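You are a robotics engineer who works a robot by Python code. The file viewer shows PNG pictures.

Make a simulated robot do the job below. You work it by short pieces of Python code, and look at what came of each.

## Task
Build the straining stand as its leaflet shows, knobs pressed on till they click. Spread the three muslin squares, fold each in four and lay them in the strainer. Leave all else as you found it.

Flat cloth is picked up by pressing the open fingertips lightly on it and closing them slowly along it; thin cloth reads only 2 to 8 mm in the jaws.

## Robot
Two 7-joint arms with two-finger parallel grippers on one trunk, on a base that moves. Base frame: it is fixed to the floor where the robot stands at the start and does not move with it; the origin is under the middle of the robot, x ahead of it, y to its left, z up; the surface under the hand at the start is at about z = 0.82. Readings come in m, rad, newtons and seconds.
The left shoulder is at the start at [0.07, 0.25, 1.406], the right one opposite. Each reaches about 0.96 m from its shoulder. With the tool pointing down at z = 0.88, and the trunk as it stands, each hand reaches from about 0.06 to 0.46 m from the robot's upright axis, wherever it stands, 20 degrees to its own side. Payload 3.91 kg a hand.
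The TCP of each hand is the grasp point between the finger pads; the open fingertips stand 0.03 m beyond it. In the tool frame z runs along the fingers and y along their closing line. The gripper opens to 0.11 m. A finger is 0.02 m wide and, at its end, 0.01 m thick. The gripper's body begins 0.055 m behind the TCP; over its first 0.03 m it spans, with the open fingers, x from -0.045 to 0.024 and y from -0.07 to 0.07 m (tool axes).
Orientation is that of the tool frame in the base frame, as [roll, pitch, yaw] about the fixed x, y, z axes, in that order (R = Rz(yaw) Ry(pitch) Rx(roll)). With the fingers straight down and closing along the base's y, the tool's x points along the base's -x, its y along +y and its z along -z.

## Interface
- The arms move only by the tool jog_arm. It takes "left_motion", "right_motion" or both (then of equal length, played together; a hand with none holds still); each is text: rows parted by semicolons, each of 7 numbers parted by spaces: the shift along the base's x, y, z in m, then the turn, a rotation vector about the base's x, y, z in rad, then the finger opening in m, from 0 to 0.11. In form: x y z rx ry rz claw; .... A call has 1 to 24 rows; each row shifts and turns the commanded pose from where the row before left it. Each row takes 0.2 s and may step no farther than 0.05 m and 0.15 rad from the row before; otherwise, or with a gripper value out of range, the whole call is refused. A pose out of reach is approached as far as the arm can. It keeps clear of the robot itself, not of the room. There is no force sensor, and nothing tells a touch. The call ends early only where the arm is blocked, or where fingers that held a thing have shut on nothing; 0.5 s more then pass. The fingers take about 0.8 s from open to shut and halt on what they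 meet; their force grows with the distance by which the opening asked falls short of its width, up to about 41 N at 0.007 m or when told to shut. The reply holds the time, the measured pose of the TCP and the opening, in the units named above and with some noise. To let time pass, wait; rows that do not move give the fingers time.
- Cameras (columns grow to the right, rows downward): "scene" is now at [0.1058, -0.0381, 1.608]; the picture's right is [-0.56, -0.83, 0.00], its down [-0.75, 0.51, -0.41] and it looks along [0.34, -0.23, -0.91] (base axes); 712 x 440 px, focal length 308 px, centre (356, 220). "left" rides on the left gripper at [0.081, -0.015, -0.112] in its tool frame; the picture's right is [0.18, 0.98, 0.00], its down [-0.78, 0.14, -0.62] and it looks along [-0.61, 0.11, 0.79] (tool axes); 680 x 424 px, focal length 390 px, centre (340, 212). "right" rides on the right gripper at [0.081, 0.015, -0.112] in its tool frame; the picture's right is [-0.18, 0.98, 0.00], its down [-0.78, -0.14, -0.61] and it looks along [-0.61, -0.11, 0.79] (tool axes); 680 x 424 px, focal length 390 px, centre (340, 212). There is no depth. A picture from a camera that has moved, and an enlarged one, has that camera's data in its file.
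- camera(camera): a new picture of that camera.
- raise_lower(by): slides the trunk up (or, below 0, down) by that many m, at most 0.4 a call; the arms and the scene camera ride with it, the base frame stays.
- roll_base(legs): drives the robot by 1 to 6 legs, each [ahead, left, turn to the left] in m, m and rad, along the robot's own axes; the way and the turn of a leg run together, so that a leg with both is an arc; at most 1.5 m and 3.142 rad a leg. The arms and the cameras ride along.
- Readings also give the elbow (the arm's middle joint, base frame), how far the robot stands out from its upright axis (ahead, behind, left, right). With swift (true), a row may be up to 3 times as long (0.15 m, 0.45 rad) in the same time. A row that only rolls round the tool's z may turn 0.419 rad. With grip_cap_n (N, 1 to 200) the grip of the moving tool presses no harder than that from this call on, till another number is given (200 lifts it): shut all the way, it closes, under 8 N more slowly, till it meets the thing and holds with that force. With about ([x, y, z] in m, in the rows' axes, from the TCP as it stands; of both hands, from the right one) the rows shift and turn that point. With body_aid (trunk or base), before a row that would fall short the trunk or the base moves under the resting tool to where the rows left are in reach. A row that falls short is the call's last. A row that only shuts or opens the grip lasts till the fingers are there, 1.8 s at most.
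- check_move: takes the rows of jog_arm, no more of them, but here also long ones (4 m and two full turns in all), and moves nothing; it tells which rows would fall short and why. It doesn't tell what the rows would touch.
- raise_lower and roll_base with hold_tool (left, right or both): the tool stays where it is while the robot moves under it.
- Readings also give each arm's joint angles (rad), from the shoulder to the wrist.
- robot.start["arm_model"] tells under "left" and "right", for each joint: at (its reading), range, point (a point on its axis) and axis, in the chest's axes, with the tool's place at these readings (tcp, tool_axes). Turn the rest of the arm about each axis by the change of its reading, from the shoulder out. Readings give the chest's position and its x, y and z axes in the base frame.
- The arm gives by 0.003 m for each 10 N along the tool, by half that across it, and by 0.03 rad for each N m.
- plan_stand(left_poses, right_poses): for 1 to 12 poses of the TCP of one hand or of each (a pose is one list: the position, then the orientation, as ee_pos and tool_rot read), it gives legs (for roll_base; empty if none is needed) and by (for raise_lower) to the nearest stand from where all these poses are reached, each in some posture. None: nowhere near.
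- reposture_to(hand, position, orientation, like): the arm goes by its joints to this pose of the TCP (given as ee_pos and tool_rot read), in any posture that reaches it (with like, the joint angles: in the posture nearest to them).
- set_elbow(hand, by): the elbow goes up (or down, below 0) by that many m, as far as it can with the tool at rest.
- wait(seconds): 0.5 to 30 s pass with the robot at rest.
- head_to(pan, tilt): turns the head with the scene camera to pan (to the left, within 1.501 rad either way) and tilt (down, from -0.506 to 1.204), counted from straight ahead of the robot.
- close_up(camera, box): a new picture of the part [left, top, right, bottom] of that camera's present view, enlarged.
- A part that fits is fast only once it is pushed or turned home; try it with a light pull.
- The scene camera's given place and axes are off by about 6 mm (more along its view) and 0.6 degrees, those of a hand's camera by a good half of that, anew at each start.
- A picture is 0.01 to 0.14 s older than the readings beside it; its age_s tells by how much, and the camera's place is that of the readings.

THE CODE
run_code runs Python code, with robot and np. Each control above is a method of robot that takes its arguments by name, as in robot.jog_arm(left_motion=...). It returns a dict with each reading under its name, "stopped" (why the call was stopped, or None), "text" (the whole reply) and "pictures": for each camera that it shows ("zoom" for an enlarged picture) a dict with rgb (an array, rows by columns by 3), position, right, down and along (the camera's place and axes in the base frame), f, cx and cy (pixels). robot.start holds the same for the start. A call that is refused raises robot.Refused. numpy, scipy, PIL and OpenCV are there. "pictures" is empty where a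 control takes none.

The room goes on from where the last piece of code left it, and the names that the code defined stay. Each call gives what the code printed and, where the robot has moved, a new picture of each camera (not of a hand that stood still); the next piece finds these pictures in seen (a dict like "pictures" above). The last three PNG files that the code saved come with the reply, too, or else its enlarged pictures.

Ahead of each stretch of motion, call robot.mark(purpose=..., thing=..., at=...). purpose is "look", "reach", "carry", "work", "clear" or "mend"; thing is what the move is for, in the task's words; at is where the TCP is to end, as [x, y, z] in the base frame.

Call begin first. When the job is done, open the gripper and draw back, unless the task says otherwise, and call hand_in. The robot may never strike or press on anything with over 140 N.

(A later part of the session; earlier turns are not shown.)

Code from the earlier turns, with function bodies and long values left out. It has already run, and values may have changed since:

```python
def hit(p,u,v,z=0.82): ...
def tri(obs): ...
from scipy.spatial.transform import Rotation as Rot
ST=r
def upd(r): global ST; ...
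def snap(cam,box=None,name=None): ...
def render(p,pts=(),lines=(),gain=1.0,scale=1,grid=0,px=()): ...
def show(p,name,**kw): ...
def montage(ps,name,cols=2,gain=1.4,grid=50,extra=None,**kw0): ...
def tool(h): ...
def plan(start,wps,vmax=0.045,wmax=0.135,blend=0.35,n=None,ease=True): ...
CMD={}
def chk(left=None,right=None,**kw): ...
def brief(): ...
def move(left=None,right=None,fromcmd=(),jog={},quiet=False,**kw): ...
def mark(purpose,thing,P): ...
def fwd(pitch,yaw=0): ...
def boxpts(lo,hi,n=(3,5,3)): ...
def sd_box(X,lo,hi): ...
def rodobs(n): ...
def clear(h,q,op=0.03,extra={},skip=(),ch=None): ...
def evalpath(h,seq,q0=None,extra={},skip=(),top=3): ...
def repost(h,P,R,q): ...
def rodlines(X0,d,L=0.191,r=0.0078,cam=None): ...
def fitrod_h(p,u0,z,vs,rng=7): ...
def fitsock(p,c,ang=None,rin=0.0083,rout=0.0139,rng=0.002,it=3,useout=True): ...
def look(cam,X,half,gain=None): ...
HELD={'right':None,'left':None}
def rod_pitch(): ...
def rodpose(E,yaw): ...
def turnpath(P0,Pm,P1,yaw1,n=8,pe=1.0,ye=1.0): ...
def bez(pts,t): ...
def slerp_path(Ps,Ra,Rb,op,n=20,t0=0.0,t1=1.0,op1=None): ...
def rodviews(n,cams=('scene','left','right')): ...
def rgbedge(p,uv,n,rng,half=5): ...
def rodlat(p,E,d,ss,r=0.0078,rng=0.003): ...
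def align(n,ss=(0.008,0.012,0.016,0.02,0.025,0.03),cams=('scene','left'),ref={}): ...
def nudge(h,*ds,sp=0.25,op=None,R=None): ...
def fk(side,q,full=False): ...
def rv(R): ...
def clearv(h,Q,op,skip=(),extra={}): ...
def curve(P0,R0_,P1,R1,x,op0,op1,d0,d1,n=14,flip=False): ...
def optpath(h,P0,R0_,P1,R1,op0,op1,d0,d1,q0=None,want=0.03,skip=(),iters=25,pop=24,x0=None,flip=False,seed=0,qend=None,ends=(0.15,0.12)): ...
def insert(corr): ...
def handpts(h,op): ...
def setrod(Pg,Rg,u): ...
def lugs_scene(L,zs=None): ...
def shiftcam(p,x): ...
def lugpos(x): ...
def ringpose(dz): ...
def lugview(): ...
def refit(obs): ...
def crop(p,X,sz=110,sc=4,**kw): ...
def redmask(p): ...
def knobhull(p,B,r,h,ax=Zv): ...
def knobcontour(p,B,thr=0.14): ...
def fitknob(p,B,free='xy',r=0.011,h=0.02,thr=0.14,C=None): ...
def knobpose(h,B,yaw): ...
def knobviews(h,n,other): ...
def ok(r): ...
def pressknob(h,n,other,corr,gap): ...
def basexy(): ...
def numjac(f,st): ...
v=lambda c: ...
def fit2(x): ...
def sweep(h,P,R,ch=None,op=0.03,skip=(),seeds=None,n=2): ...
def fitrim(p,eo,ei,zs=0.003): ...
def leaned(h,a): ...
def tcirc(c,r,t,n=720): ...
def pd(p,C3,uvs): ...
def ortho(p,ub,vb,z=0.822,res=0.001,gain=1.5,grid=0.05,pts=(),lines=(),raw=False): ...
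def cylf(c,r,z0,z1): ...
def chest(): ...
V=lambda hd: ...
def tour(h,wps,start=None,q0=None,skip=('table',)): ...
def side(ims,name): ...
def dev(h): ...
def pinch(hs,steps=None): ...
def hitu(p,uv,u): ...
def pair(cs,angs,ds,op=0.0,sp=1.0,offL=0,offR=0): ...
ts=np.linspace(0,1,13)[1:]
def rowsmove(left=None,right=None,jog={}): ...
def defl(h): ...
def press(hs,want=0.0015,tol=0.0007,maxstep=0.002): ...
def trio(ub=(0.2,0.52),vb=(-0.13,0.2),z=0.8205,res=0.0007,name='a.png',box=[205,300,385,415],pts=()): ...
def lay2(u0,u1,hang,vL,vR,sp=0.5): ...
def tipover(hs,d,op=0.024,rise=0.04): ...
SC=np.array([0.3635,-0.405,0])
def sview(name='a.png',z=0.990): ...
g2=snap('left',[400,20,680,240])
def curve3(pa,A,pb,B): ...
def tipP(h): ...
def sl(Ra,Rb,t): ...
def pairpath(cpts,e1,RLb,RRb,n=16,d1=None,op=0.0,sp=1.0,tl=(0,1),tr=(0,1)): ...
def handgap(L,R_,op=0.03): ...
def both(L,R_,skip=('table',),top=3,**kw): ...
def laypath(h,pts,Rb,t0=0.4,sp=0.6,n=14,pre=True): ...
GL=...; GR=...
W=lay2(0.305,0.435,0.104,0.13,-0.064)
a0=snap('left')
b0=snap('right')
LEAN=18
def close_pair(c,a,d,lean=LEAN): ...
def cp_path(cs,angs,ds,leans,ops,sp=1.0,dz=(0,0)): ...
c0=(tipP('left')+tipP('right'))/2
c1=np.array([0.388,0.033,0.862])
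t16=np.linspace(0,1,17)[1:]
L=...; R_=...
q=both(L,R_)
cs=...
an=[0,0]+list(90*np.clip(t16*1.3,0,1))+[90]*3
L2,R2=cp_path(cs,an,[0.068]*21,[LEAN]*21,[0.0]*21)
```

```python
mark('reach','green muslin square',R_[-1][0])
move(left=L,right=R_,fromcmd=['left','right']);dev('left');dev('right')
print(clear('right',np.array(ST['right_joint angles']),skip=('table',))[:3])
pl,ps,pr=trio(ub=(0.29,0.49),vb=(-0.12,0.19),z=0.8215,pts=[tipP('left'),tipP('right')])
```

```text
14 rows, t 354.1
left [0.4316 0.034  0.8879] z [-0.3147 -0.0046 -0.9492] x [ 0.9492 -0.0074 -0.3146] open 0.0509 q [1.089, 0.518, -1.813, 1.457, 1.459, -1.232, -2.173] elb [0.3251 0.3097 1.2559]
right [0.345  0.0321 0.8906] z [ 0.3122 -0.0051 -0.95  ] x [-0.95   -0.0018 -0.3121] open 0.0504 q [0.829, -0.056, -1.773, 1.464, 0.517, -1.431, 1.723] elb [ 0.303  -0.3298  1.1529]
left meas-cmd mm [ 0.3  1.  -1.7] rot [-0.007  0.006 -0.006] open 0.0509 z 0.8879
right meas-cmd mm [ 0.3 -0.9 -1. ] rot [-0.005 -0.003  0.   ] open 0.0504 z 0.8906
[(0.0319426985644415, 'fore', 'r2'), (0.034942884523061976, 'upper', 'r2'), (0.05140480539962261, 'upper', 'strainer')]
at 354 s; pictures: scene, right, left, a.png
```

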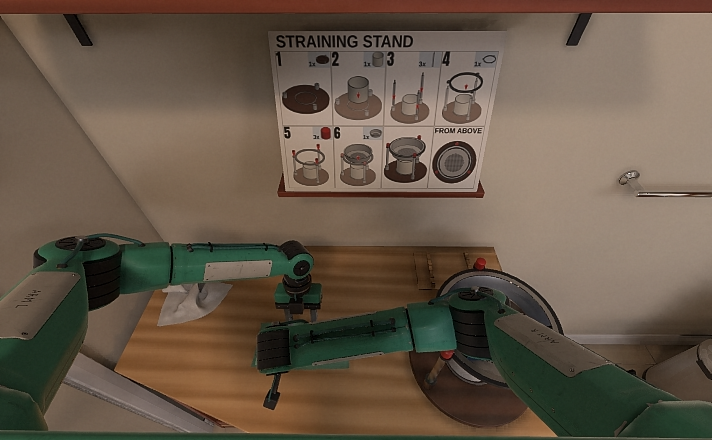

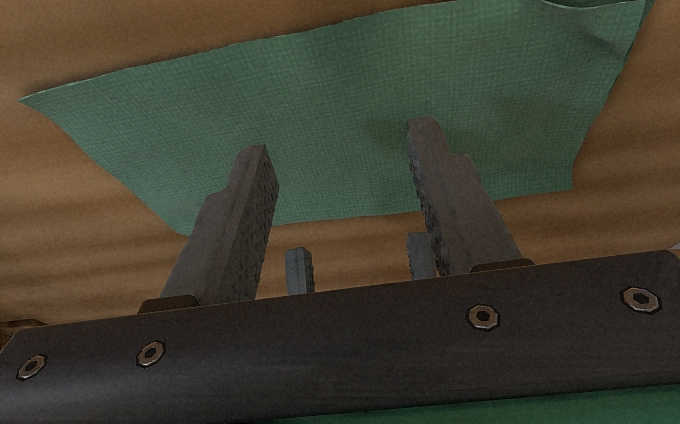

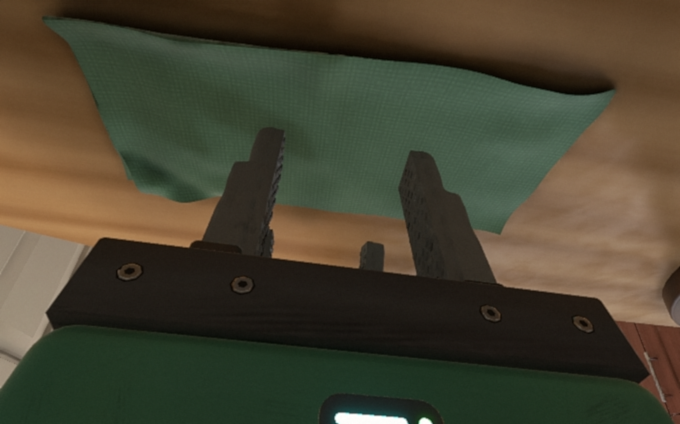

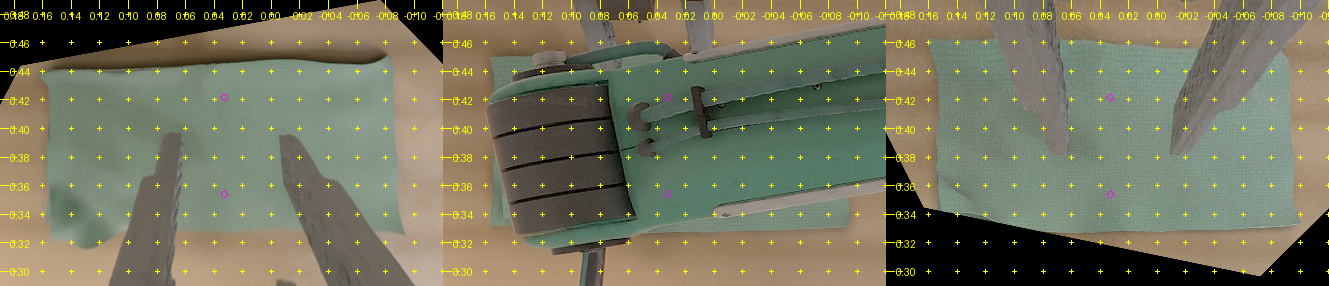

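```python
mark('reach','green muslin square',tool('right')[0]-[0,0,0.038])
upd(robot.set_elbow(hand='right',by=0.045));CMD['right']=tool('right');brief()
RLp,RRp=fwd(LEAN,180),fwd(LEAN,0)
GL=np.array([0.422,0.0338,0])-0.03*RLp[:,2];GL[2]=0.8498;GR=np.array([0.355,0.0302,0])-0.03*RRp[:,2];GR[2]=0.852
move(left=[(GL+[0,0,0.012],RLp,0.05,0.7),(GL,RLp,0.05,0.25)],right=[(GR+[0,0,0.012],RRp,0.05,0.7),(GR,RRp,0.05,0.25)],fromcmd=['left','right'],quiet=True)
dev('left');dev('right')
press(['left','right'],want=0.0018)
a0=snap('left');b0=snap('right')
montage([a0,b0],'b.png',gain=1.8)
```

```text
left [0.4315 0.0339 0.8882] z [-0.3143 -0.0049 -0.9493] x [ 0.9493 -0.0063 -0.3143] open 0.0509 q [1.091, 0.518, -1.813, 1.459, 1.459, -1.232, -2.171] elb [0.3251 0.3097 1.2559]
right [0.3442 0.0317 0.8914] z [ 0.3123 -0.0049 -0.95  ] x [-0.95   -0.0027 -0.3123] open 0.0504 q [0.991, -0.105, -1.96, 1.47, 0.675, -1.332, 1.876] elb [ 0.3394 -0.311   1.202 ]
left meas-cmd mm [0.9 0.6 1.2] rot [-0.001  0.002 -0.002] open 0.0478 z 0.851
right meas-cmd mm [0.4 0.2 1.6] rot [ 0.001 -0.004  0.001] open 0.0504 z 0.8536
left meas-cmd mm [0.9 0.6 1.2] rot [-0.001  0.002 -0.002] open 0.0478 z 0.851
right meas-cmd mm [0.4 0.2 1.6] rot [ 0.001 -0.004  0.001] open 0.0504 z 0.8536
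at 356 s; pictures: scene, right, left, b.png
```

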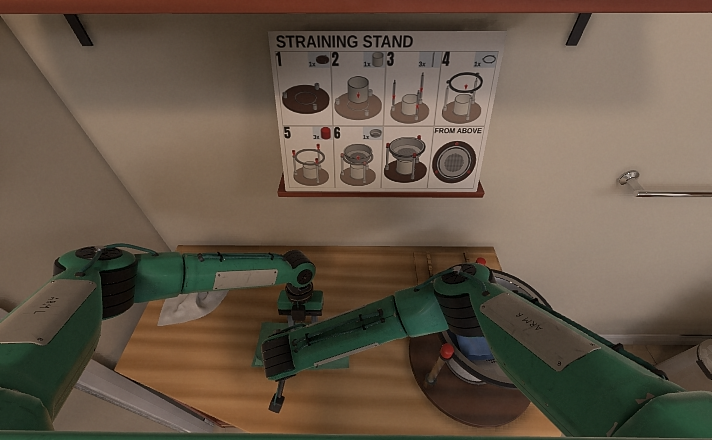

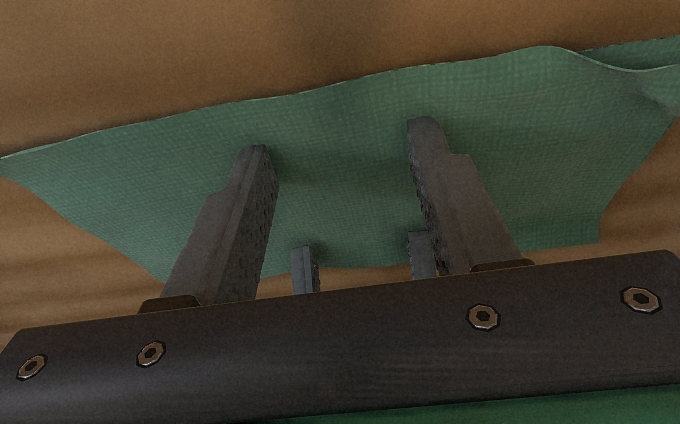

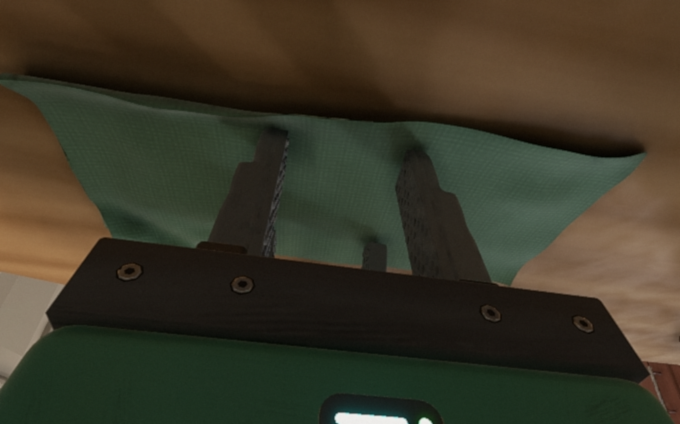

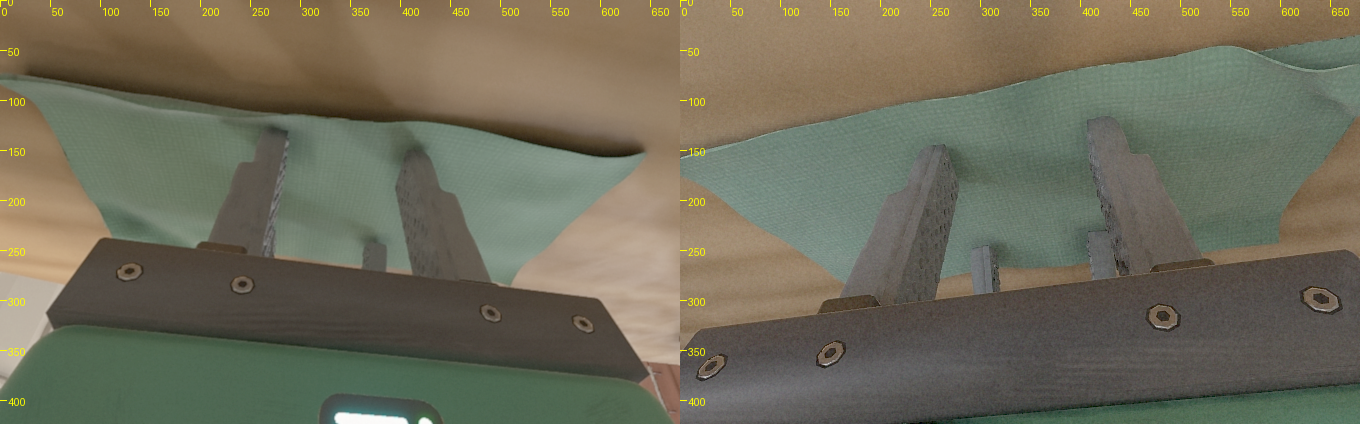

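```python
pinch(['left','right'])
a0=snap('left');b0=snap('right')
if min(ST['left_opening'],ST['right_opening'])>0.0022:
    W={h:[(CMD[h][0]+[0,0,0.015],CMD[h][1],0,0.4),(CMD[h][0]+[0,0,0.10],CMD[h][1],0,0.6),(CMD[h][0]+[-0.01,0,0.135],CMD[h][1],0,0.6)] for h in ['left','right']}
    both(W['left'],W['right'])
    mark('work','green muslin square',W['right'][-1][0])
    move(**W,fromcmd=['left','right'],quiet=True);dev('left');dev('right')
a=snap('left',[200,0,500,187]);b=snap('right',[180,0,480,187])
montage([a0,b0,a,b],'b.png',gain=1.8)
```

```text
left meas-cmd mm [0.8 0.8 0.9] rot [-0.004  0.008  0.001] open 0.0029 z 0.8507
right meas-cmd mm [0.9 0.9 2. ] rot [-0.001 -0.002  0.   ] open 0.0041 z 0.854
t 363.4 None
   rows 7 err 0.000 jmargin [1.76 0.88 0.75 0.83 1.36 0.65 0.8 ] qend [ 1.21  0.61 -1.77  1.68  1.5  -1.35 -2.06] elb [0.33 0.34 1.3 ] [(('fore', 'ledge'), 0.054), (('wrist', 'ledge'), 0.055), (('cam', 'ledge'), 0.073)]
   rows 7 err 0.000 jmargin [1.85 0.29 0.58 0.83 2.08 0.52 1.09] qend [ 1.12 -0.07 -1.87  1.68  0.78 -1.48  1.91] elb [ 0.37 -0.32  1.25] [(('fore', 'r2'), 0.061), (('upper', 'r2'), 0.071), (('fore', 'strainer'), 0.081)]
hand gap 0.032
left meas-cmd mm [ 0.7  1.5 -0.7] rot [-0.005  0.008  0.   ] open 0.0029 z 0.9841
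right meas-cmd mm [ 0.9  0.6 -0.1] rot [-0.003  0.     0.002] open 0.0029 z 0.9869
at 367 s; pictures: scene, right, left, b.png
```

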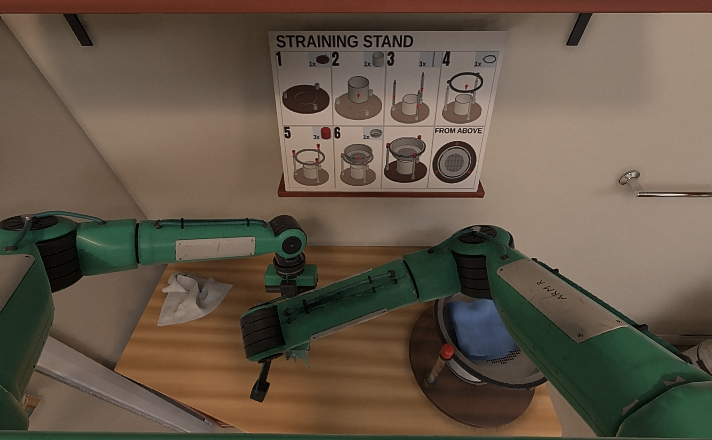

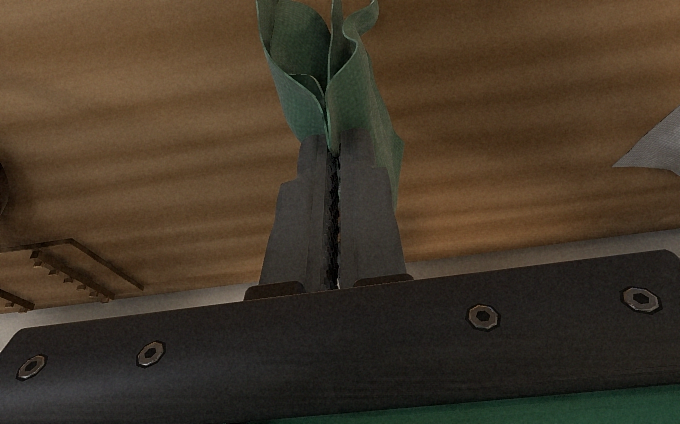

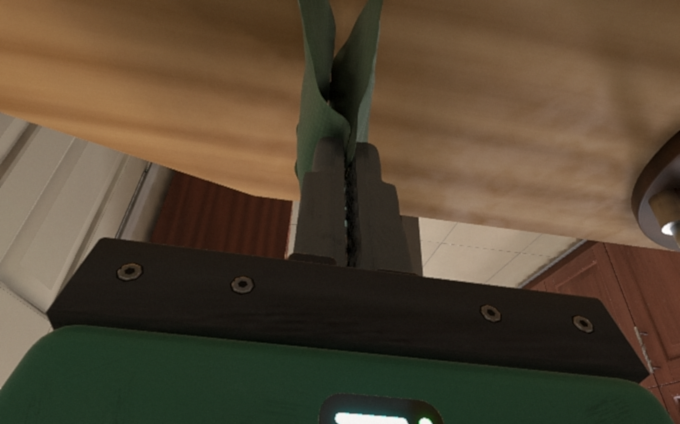

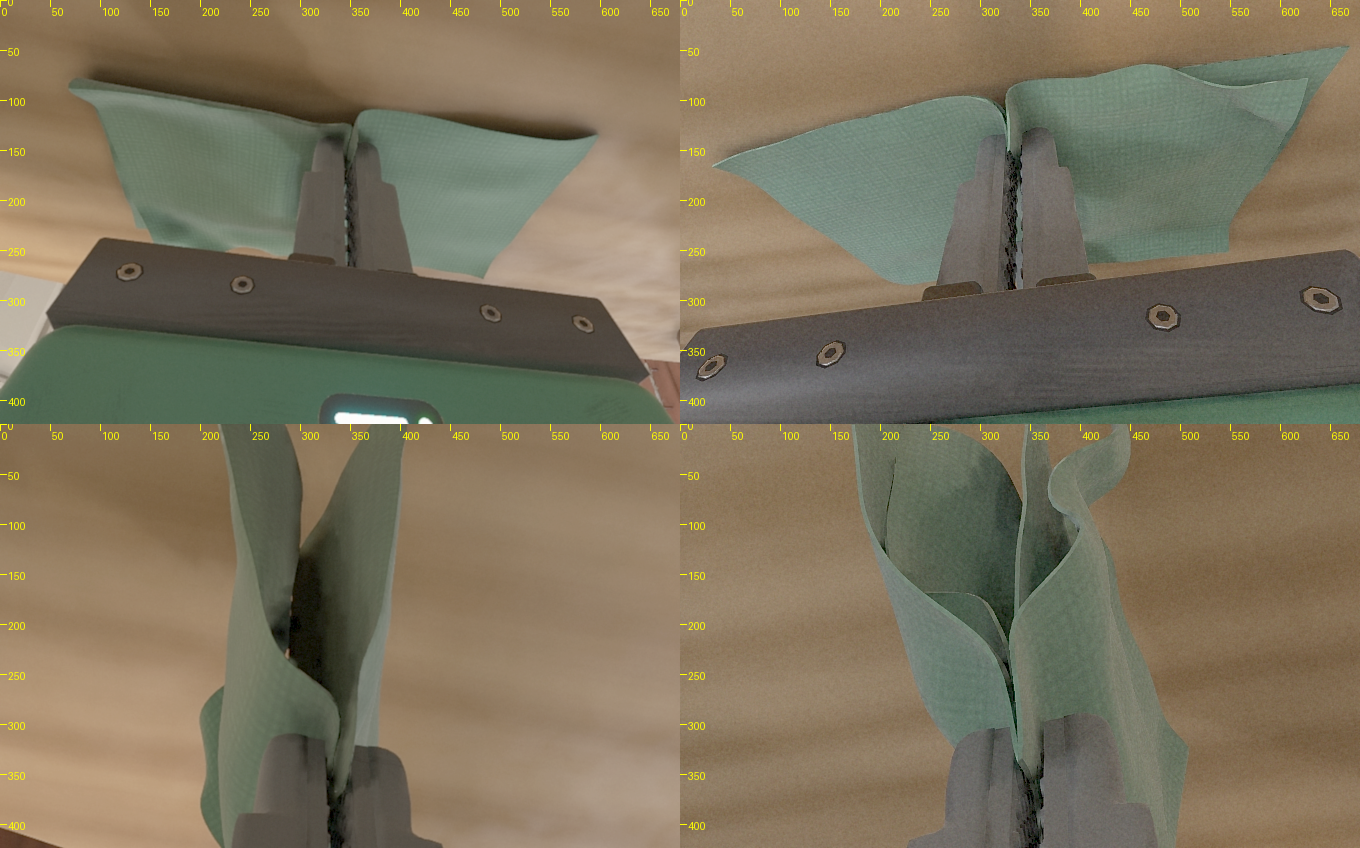

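```python
a,b=tipP('left'),tipP('right');c0=(a+b)/2;e0=a-b;a0_=np.degrees(np.arctan2(e0[1],e0[0]));d0=np.linalg.norm(e0[:2]);dz0=e0[2];print(c0,a0_,d0,dz0)
def carry_paths(cend,n=20):
    a,b=tipP('left'),tipP('right');c0=(a+b)/2;e0=a-b;W={'left':[],'right':[]}
    for t in np.linspace(0,1,n+1)[1:]:
        c=bez([c0,c0+[-0.03,-0.02,0.2],[0.345,-0.12,1.225],[0.335,-0.36,1.225],[0.325,-0.41,1.20],cend],t)
        Rz=Rot.from_euler('z',90*np.clip(t*1.5,0,1),degrees=True).as_matrix()
        for h,s in (('left',1),('right',-1)):
            R=Rz@CMD[h][1];W[h].append((c+s*Rz@e0/2-0.03*R[:,2],R,0,0.85))
    return W
W=carry_paths(np.array([0.308,-0.402,1.122]))
HELD['right']=boxpts([-0.09,-0.025,0.03],[0.0,0.025,0.135],(3,3,3))
both(W['left'],W['right'],top=5,skip=('table','strainer'));HELD['right']=None
cs=np.array([(a[0]+0.03*a[1][:,2]+b[0]+0.03*b[1][:,2])/2 for a,b in zip(W['left'],W['right'])]);print(cs[8:].round(3))
r=chk(**W)
```

```text
[0.3785 0.032  0.9574] 3.075621641079245 0.06709664671203772 -0.0021999999999999797
   rows 19 err 0.000 jmargin [1.44 0.26 0.81 0.48 1.17 0.59 1.01] qend [ 1.42 -0.15 -1.7   1.73  1.31 -1.19  0.34] elb [0.4  0.06 1.36] [(('cam', 'ledge'), 0.03), (('fore', 'ledge'), 0.06), (('wrist', 'ledge'), 0.061), (('cam', 'leaflet'), 0.063), (('body', 'ledge'), 0.066)]
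   rows 19 err 0.000 jmargin [1.34 0.35 0.71 0.04 1.17 0.48 1.12] qend [ 1.49  1.5  -1.81  2.34  1.57 -1.12 -0.78] elb [ 0.06 -0.76  1.42] [(('held', 'ring'), 0.012), (('held', 'r2'), 0.019), (('held', 'jar'), 0.076), (('upper', 'shelf'), 0.085), (('fing', 'r3'), 0.089)]
hand gap 0.0
[[ 0.342 -0.189  1.193]
 [ 0.339 -0.224  1.199]
 [ 0.337 -0.257  1.202]
 [ 0.334 -0.288  1.203]
 [ 0.331 -0.317  1.201]
 [ 0.329 -0.342  1.196]
 [ 0.326 -0.363  1.189]
 [ 0.323 -0.379  1.18 ]
 [ 0.319 -0.392  1.169]
 [ 0.316 -0.399  1.156]
 [ 0.312 -0.402  1.14 ]
 [ 0.308 -0.402  1.122]]
19 rows: every row is in reach
at 367 s; pictures: scene
```

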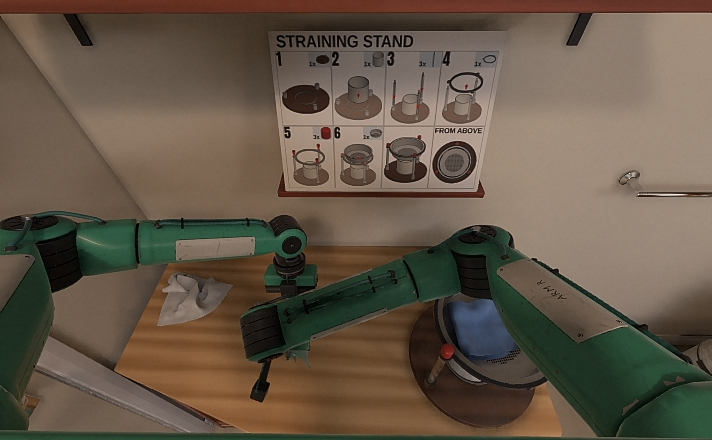

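```python
def carry_paths(cend,n=20):
    a,b=tipP('left'),tipP('right');c0=(a+b)/2;e0=a-b;W={'left':[],'right':[]}
    for t in np.linspace(0,1,n+1)[1:]:
        c=bez([c0,c0+[-0.045,-0.02,0.19],[0.35,-0.12,1.22],[0.365,-0.37,1.22],[0.345,-0.41,1.19],cend],t)
        Rz=Rot.from_euler('z',90*np.clip(t*1.6,0,1),degrees=True).as_matrix()
        for h,s in (('left',1),('right',-1)):
            R=Rz@CMD[h][1];W[h].append((c+s*Rz@e0/2-0.03*R[:,2],R,0,0.85))
    return W
W=carry_paths(np.array([0.308,-0.402,1.122]))
both(W['left'],W['right'],top=3,skip=('table','strainer'))
r=chk(**W)
if ok(r):
    mark('carry','green muslin square',W['right'][-1][0])
    move(**W,fromcmd=['left','right'],quiet=True);dev('left');dev('right')
    ps=look('scene',[0.33,-0.405,1.05],0.13);pl=snap('left');pr=snap('right')
    show(ps,'a.png',gain=1.8,scale=1.5,grid=50)
```

```text
rows 19 err 0.000 jmargin [1.46 0.26 0.81 0.48 1.19 0.61 1.02] qend [ 1.41 -0.14 -1.69  1.73  1.3  -1.2   0.33] elb [0.4  0.06 1.36] [(('cam', 'ledge'), 0.036), (('fore', 'ledge'), 0.062), (('wrist', 'ledge'), 0.063)]
   rows 19 err 0.000 jmargin [1.32 0.35 0.71 0.09 1.17 0.49 1.12] qend [ 1.52  1.5  -1.84  2.34  1.57 -1.11 -0.78] elb [ 0.06 -0.76  1.42] [(('upper', 'shelf'), 0.084), (('fing', 'r3'), 0.089), (('fing', 'ring'), 0.092)]
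hand gap 0.031
19 rows: every row is in reach
left meas-cmd mm [ 0.8  1.1 -0.8] rot [-0.005  0.001 -0.005] open 0.0029 z 1.1487
right meas-cmd mm [ 1.   0.3 -0.5] rot [-0.     0.004 -0.001] open 0.0029 z 1.1511
at 372 s; pictures: scene, right, left, a.png
```

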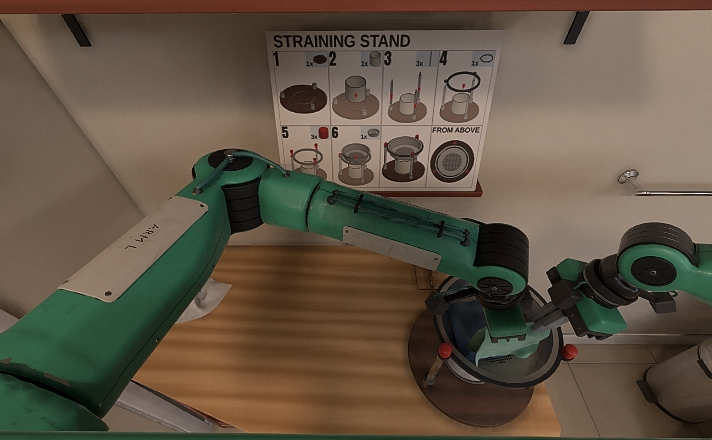

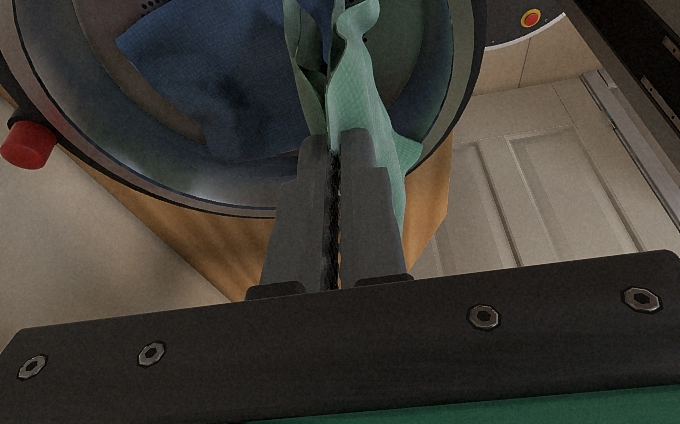

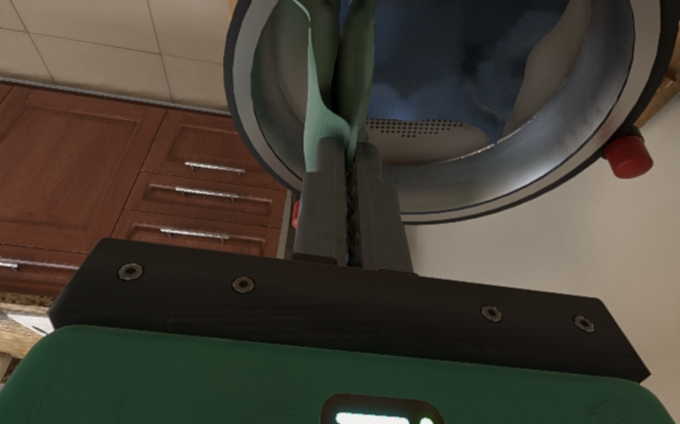

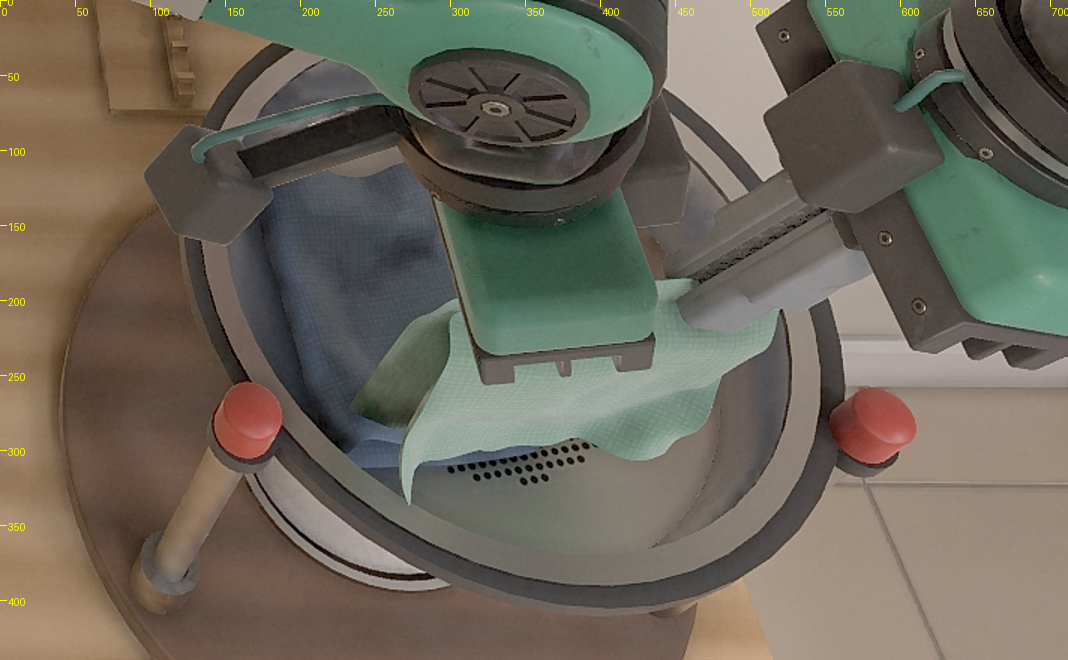

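```python
ps=look('scene',[0.33,-0.405,1.05],0.13);pr=snap('right');pl=snap('left')
X,e=tri([(ps,(272,335)),(pr,(422,146))]);print('near-left',X,e,np.linalg.norm(X[:2]-SC[:2]))
for uv in [(235,268),(440,305),(478,270),(380,294)]: print(uv,hit(ps,*uv,1.02).round(3),hit(ps,*uv,1.03).round(3))
montage([snap('right',[250,0,470,170]),snap('left',[240,0,460,170]),look('scene',[0.31,-0.40,1.03],0.06)],'a.png',gain=2)
```

```text
near-left [ 0.2672 -0.3427  1.0417] [array([1.2, 2.5]), array([-1.7,  1. ])] 0.11473399215443603
(235, 268) [ 0.313 -0.338  1.02 ] [ 0.309 -0.334  1.03 ]
(440, 305) [ 0.293 -0.453  1.02 ] [ 0.29  -0.447  1.03 ]
(478, 270) [ 0.314 -0.483  1.02 ] [ 0.31  -0.477  1.03 ]
(380, 294) [ 0.299 -0.42   1.02 ] [ 0.295 -0.415  1.03 ]
at 372 s; pictures: a.png
```

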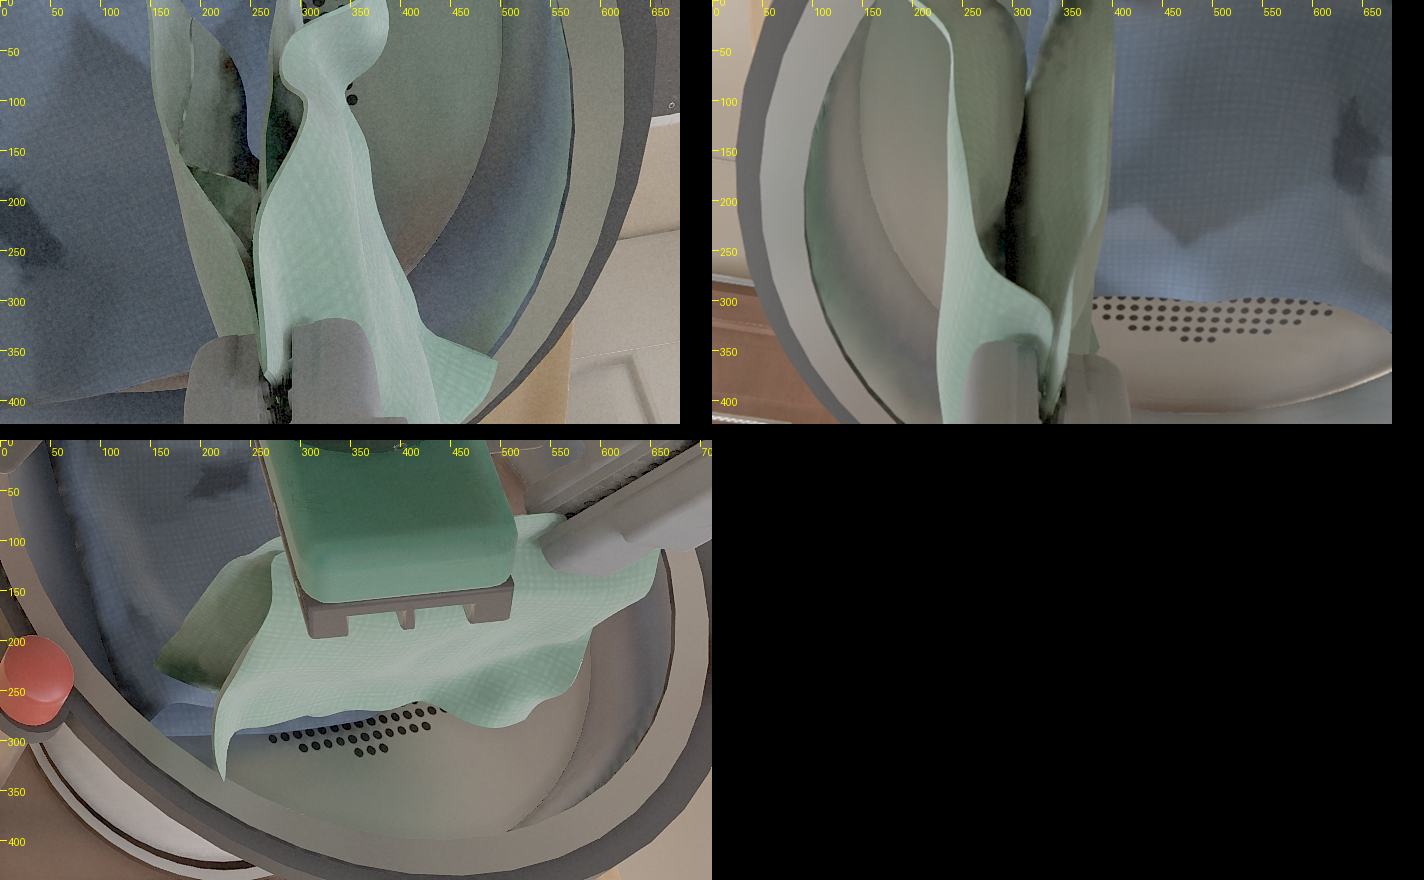

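```python
def shift_pair(cs,sp):
    a,b=tipP('left'),tipP('right');c0=(a+b)/2
    return {h:[(CMD[h][0]+np.array(c)-c0,CMD[h][1],0,sp) for c in cs] for h in ['left','right']}
A=np.array([0.315,-0.410,1.102]);B=np.array([0.42,-0.404,1.012])
cs=[np.array([0.318,-0.409,1.118]),A]+[bez([A,A+[0.02,0,-0.034],B+[-0.05,0,0.014],B],t) for t in ts]
W=shift_pair(cs,0.42)
both(W['left'],W['right'],top=3,skip=('table','strainer'))
mark('carry','green muslin square',W['right'][-1][0])
move(**W,fromcmd=['left','right'],quiet=True);dev('left');dev('right')
ps=snap('scene',[432,280,566,392]);pl=snap('left');pr=snap('right')
side([ortho(q,(0.26,0.47),(-0.51,-0.30),z=0.997,res=0.00047,grid=0.02,gain=2.2) for q in (pl,ps,pr)],'a.png')
```

```text
rows 11 err 0.000 jmargin [1.56 0.25 0.79 0.81 1.54 0.81 2.69] qend [ 1.27 -0.13 -1.78  1.35  1.32 -1.04 -0.04] elb [0.39 0.06 1.31] [(('fing', 'ring'), 0.028), (('body', 'ring'), 0.043), (('body', 'r1'), 0.051)]
   rows 11 err 0.000 jmargin [1.47 1.08 0.68 0.2  1.29 0.89 2.1 ] qend [ 1.36  1.18 -1.88  1.92  1.58 -0.92 -0.9 ] elb [ 0.18 -0.73  1.38] [(('fing', 'ring'), 0.027), (('body', 'ring'), 0.045), (('body', 'r1'), 0.05)]
hand gap 0.032
left meas-cmd mm [ 0.7  1.8 -0.8] rot [-0.004  0.001 -0.005] open 0.0029 z 1.0386
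right meas-cmd mm [ 0.7  0.8 -0.4] rot [ 0.     0.005 -0.001] open 0.0029 z 1.0413
at 375 s; pictures: scene, right, left, a.png
```

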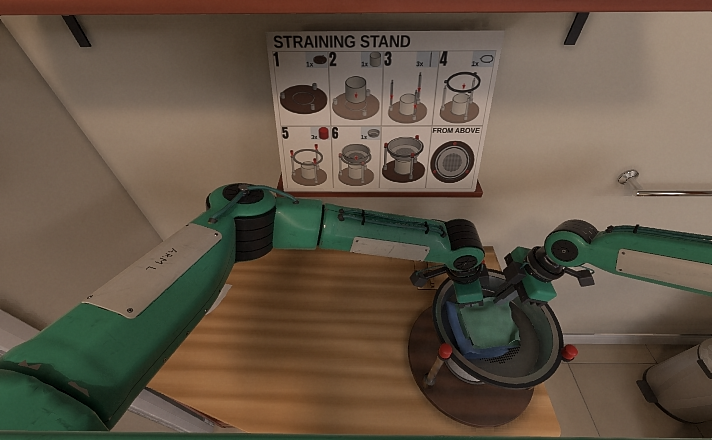

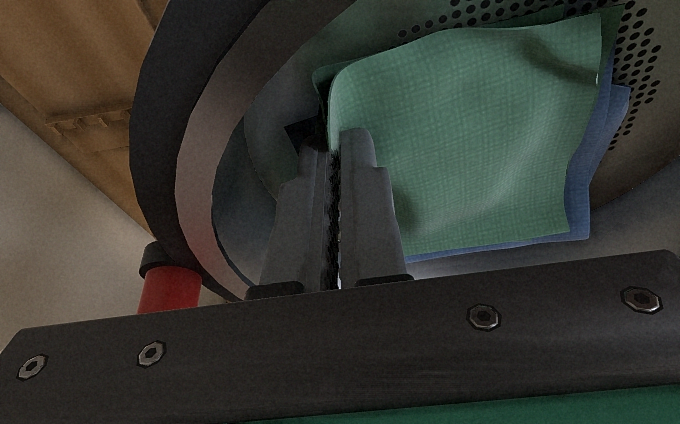

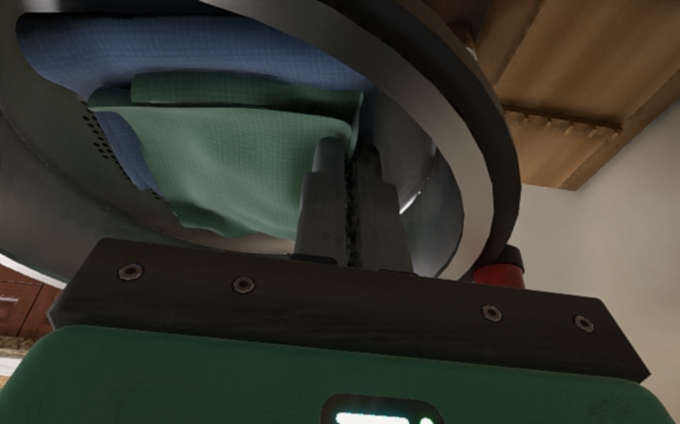

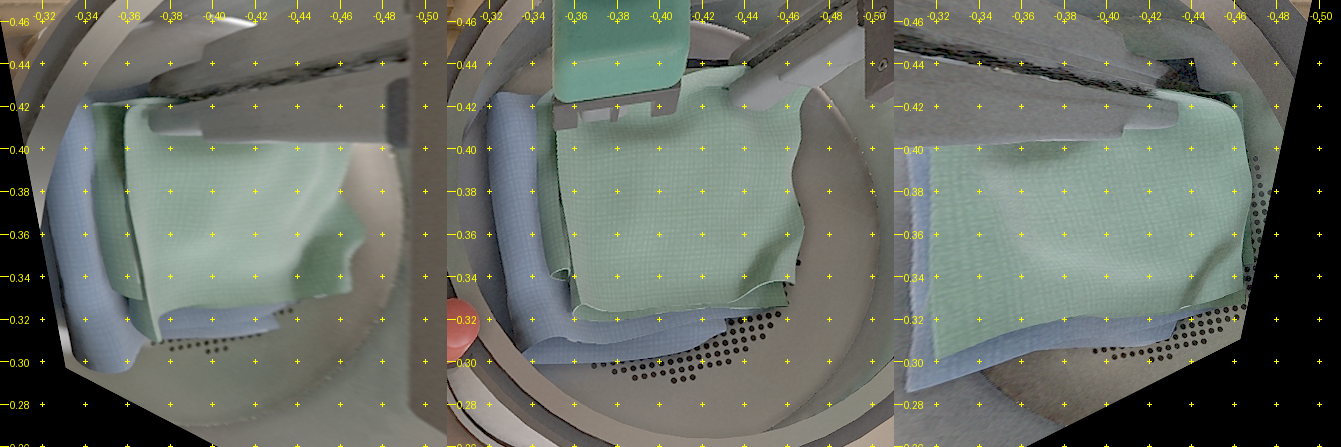

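```python
W={}
for h,s in (('left',1),('right',-1)):
    P,R=CMD[h];u=np.array([1.,0,0]);up=-R[:,2]
    W[h]=[(P+u*0.005+[0,0,-0.002],R,0),(P+u*0.005+[0,0,-0.002],R,0.016),(P+u*0.008+[0,0,-0.002],R,0.016),(P+u*0.013+[0,0,0.0],R,0.016),(P+u*0.013+[0,0,0.014],R,0.016),(P+u*0.01+[0,s*0.003,0.045],R,0.016),(P+[0,s*0.01,0.085],R,0.016)]
    evalpath(h,W[h],top=2,skip=('table','strainer'))
mark('clear','green muslin square',W['right'][-1][0])
rowsmove(**W);dev('left');dev('right')
ps=snap('scene',[432,280,566,392]);pl=snap('left');pr=snap('right')
side([ortho(q,(0.26,0.47),(-0.51,-0.30),z=1.0,res=0.00047,grid=0.02,gain=2.2) for q in (pl,ps,pr)],'a.png')
```

```text
rows 7 err 0.000 jmargin [1.57 0.27 0.78 1.03 1.46 0.88 2.93] qend [ 1.4  -0.09 -1.7   1.48  1.4  -1.13  0.01] elb [0.4  0.07 1.35] [(('fing', 'ring'), 0.012), (('body', 'ring'), 0.039)]
   rows 7 err 0.000 jmargin [1.47 1.3  0.68 0.51 1.19 0.92 2.09] qend [ 1.5   1.27 -1.82  2.01  1.67 -1.09 -0.9 ] elb [ 0.15 -0.75  1.41] [(('fing', 'ring'), 0.011), (('fing', 'r1'), 0.038)]
t 376.9
left meas-cmd mm [ 1.4  1.5 -1.2] rot [-0.004  0.002 -0.004] open 0.0158 z 1.1232
right meas-cmd mm [ 1.5 -0.2 -0.6] rot [ 0.     0.006 -0.   ] open 0.0161 z 1.1261
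at 377 s; pictures: scene, right, left, a.png
```

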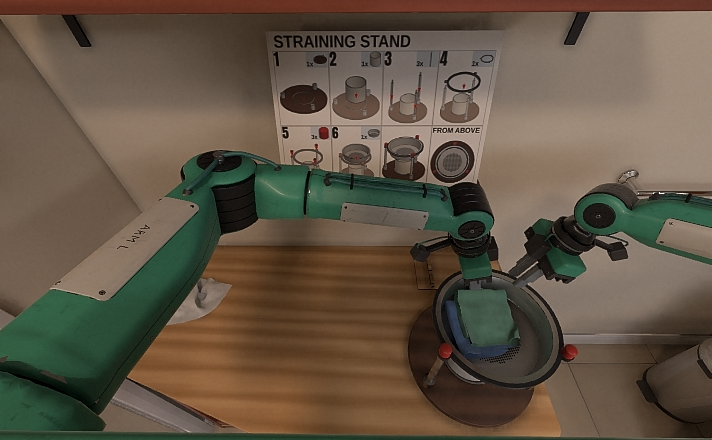

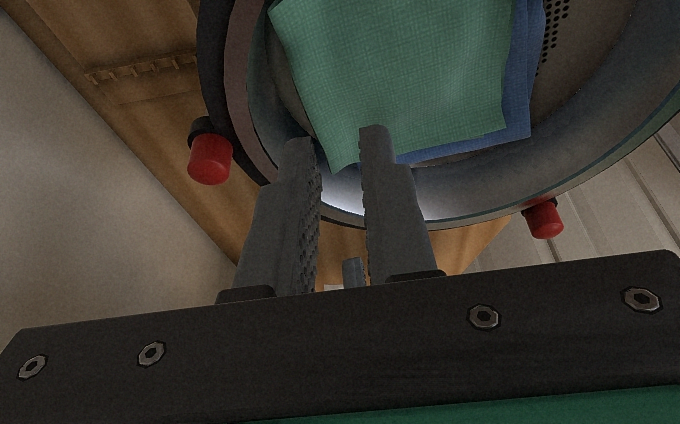

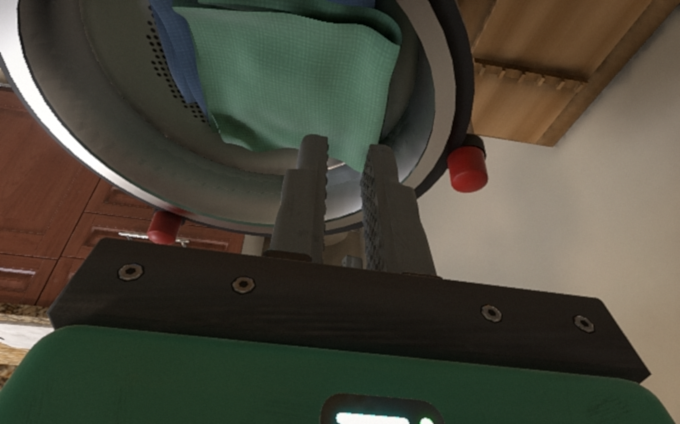

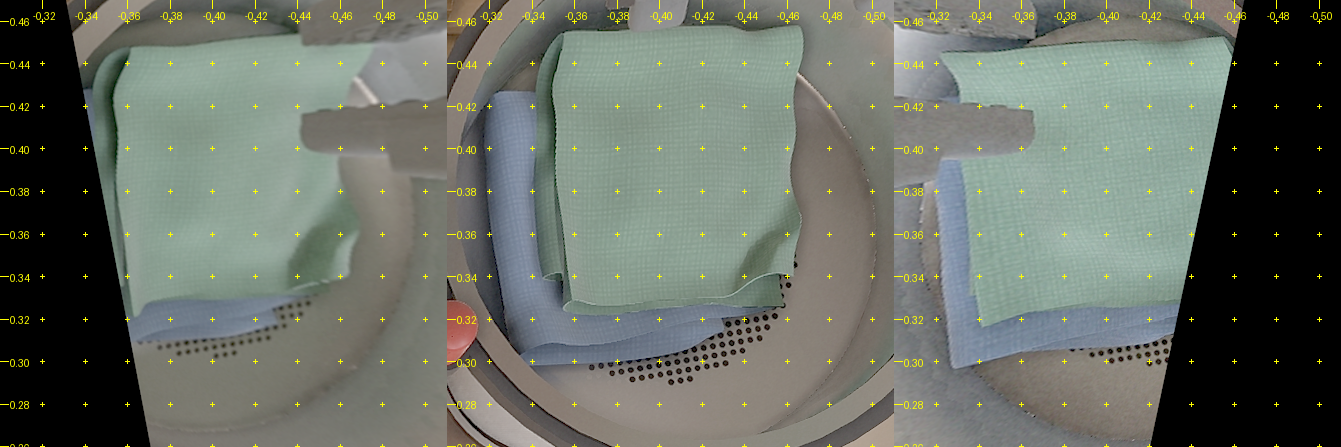

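```python
pw=snap('scene',[160,262,260,330])
side([ortho(pw,(0.44,0.64),(0.22,0.46),z=0.8205,res=0.0004,grid=0.02,gain=1.8),render(g2,gain=1.6)],'a.png')
```

```text
at 377 s; pictures: a.png
```

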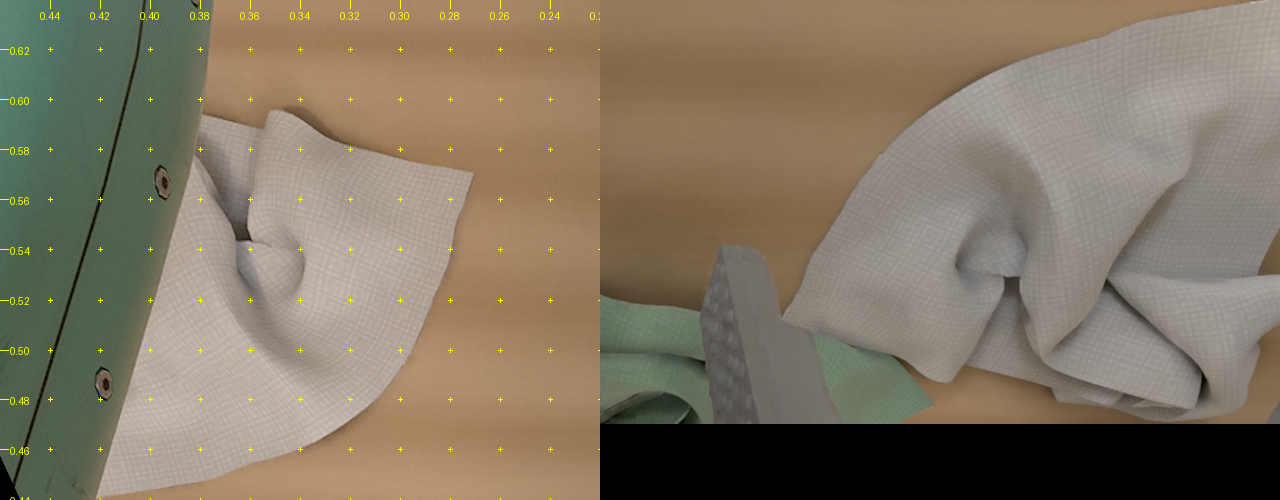

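```python
P0,R0_=CMD['left'];G=np.array([0.560,0.294,0.8485]);RG=V(30)
w=slerp_path([P0,P0+[0,0.06,0.05],np.array([0.44,0.0,1.17]),np.array([0.50,0.27,1.03]),G+[0,0,0.03]],R0_,RG,0.016,op1=0.025,t0=0.2,t1=0.92)
evalpath('left',plan((P0,R0_,0.016),w+[(G,RG,0.025)]),top=4,skip=('table',))
r=chk(left=w)
if ok(r):
    mark('reach','white muslin square',G)
    move(left=w,fromcmd=['left'],quiet=True);dev('left')
    pl=snap('left');ps=look('scene',[0.56,0.29,0.83],0.05)
    side([ortho(q,(0.50,0.62),(0.24,0.36),z=0.8205,res=0.00025,grid=0.01,gain=1.8,pts=[G]) for q in (pl,ps)],'a.png')
```

```text
rows 21 err 0.000 jmargin [1.5  0.37 0.78 0.53 1.37 0.83 1.97] qend [ 1.05  0.73 -1.77  1.03  1.49 -0.91  0.89] elb [0.28 0.38 1.27] [(('upper', 'lwall'), 0.045), (('fore', 'lwall'), 0.059), (('fing', 'strainer'), 0.064), (('fing', 'ring'), 0.066)]
20 rows: every row is in reach
left meas-cmd mm [ 1.1  0.7 -1. ] rot [ 0.001 -0.001 -0.002] open 0.025 z 0.8775
at 382 s; pictures: scene, left, a.png
```

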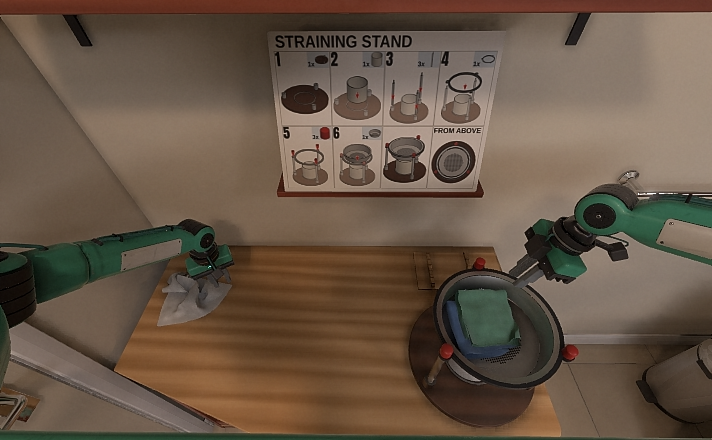

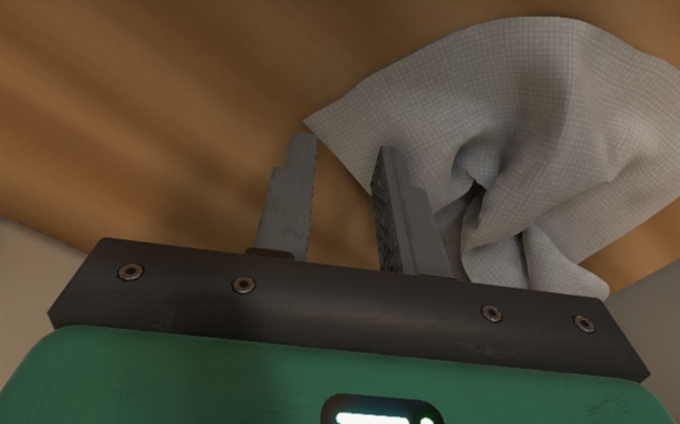

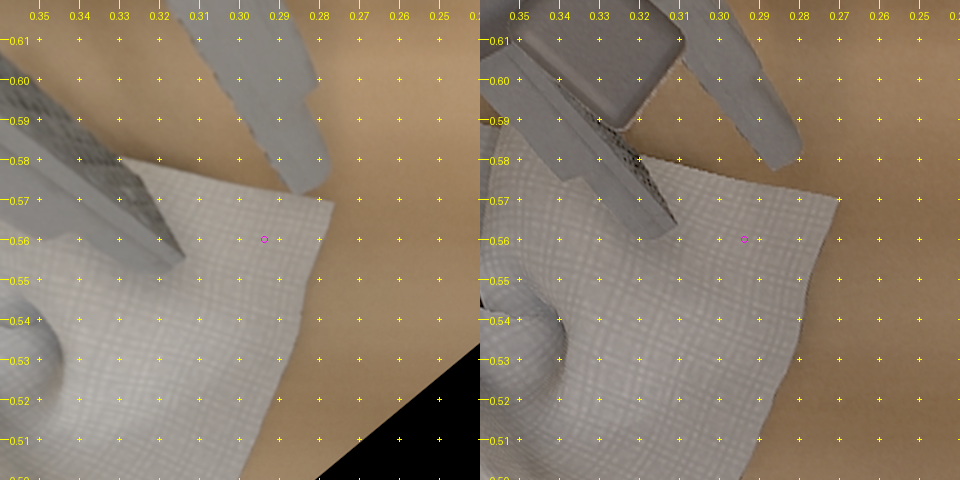

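```python
G=np.array([0.557,0.295,0.8485])
move(left=[(G+[0,0,0.008],RG,0.025,0.5),(G,RG,0.025,0.25)],fromcmd=['left'],quiet=True)
press(['left'],want=0.001);a0=snap('left',[200,50,480,225])
pinch('left')
a=snap('left',[200,50,480,225])
montage([a0,a],'a.png',gain=1.8)
```

```text
left meas-cmd mm [2.1 1.  1.1] rot [ 0.001 -0.002 -0.002] open 0.025 z 0.8496
left meas-cmd mm [1.8 0.6 1.1] rot [ 0.002 -0.004 -0.001] open 0.001 z 0.8496
t 388.7 None
at 389 s; pictures: scene, left, a.png
```

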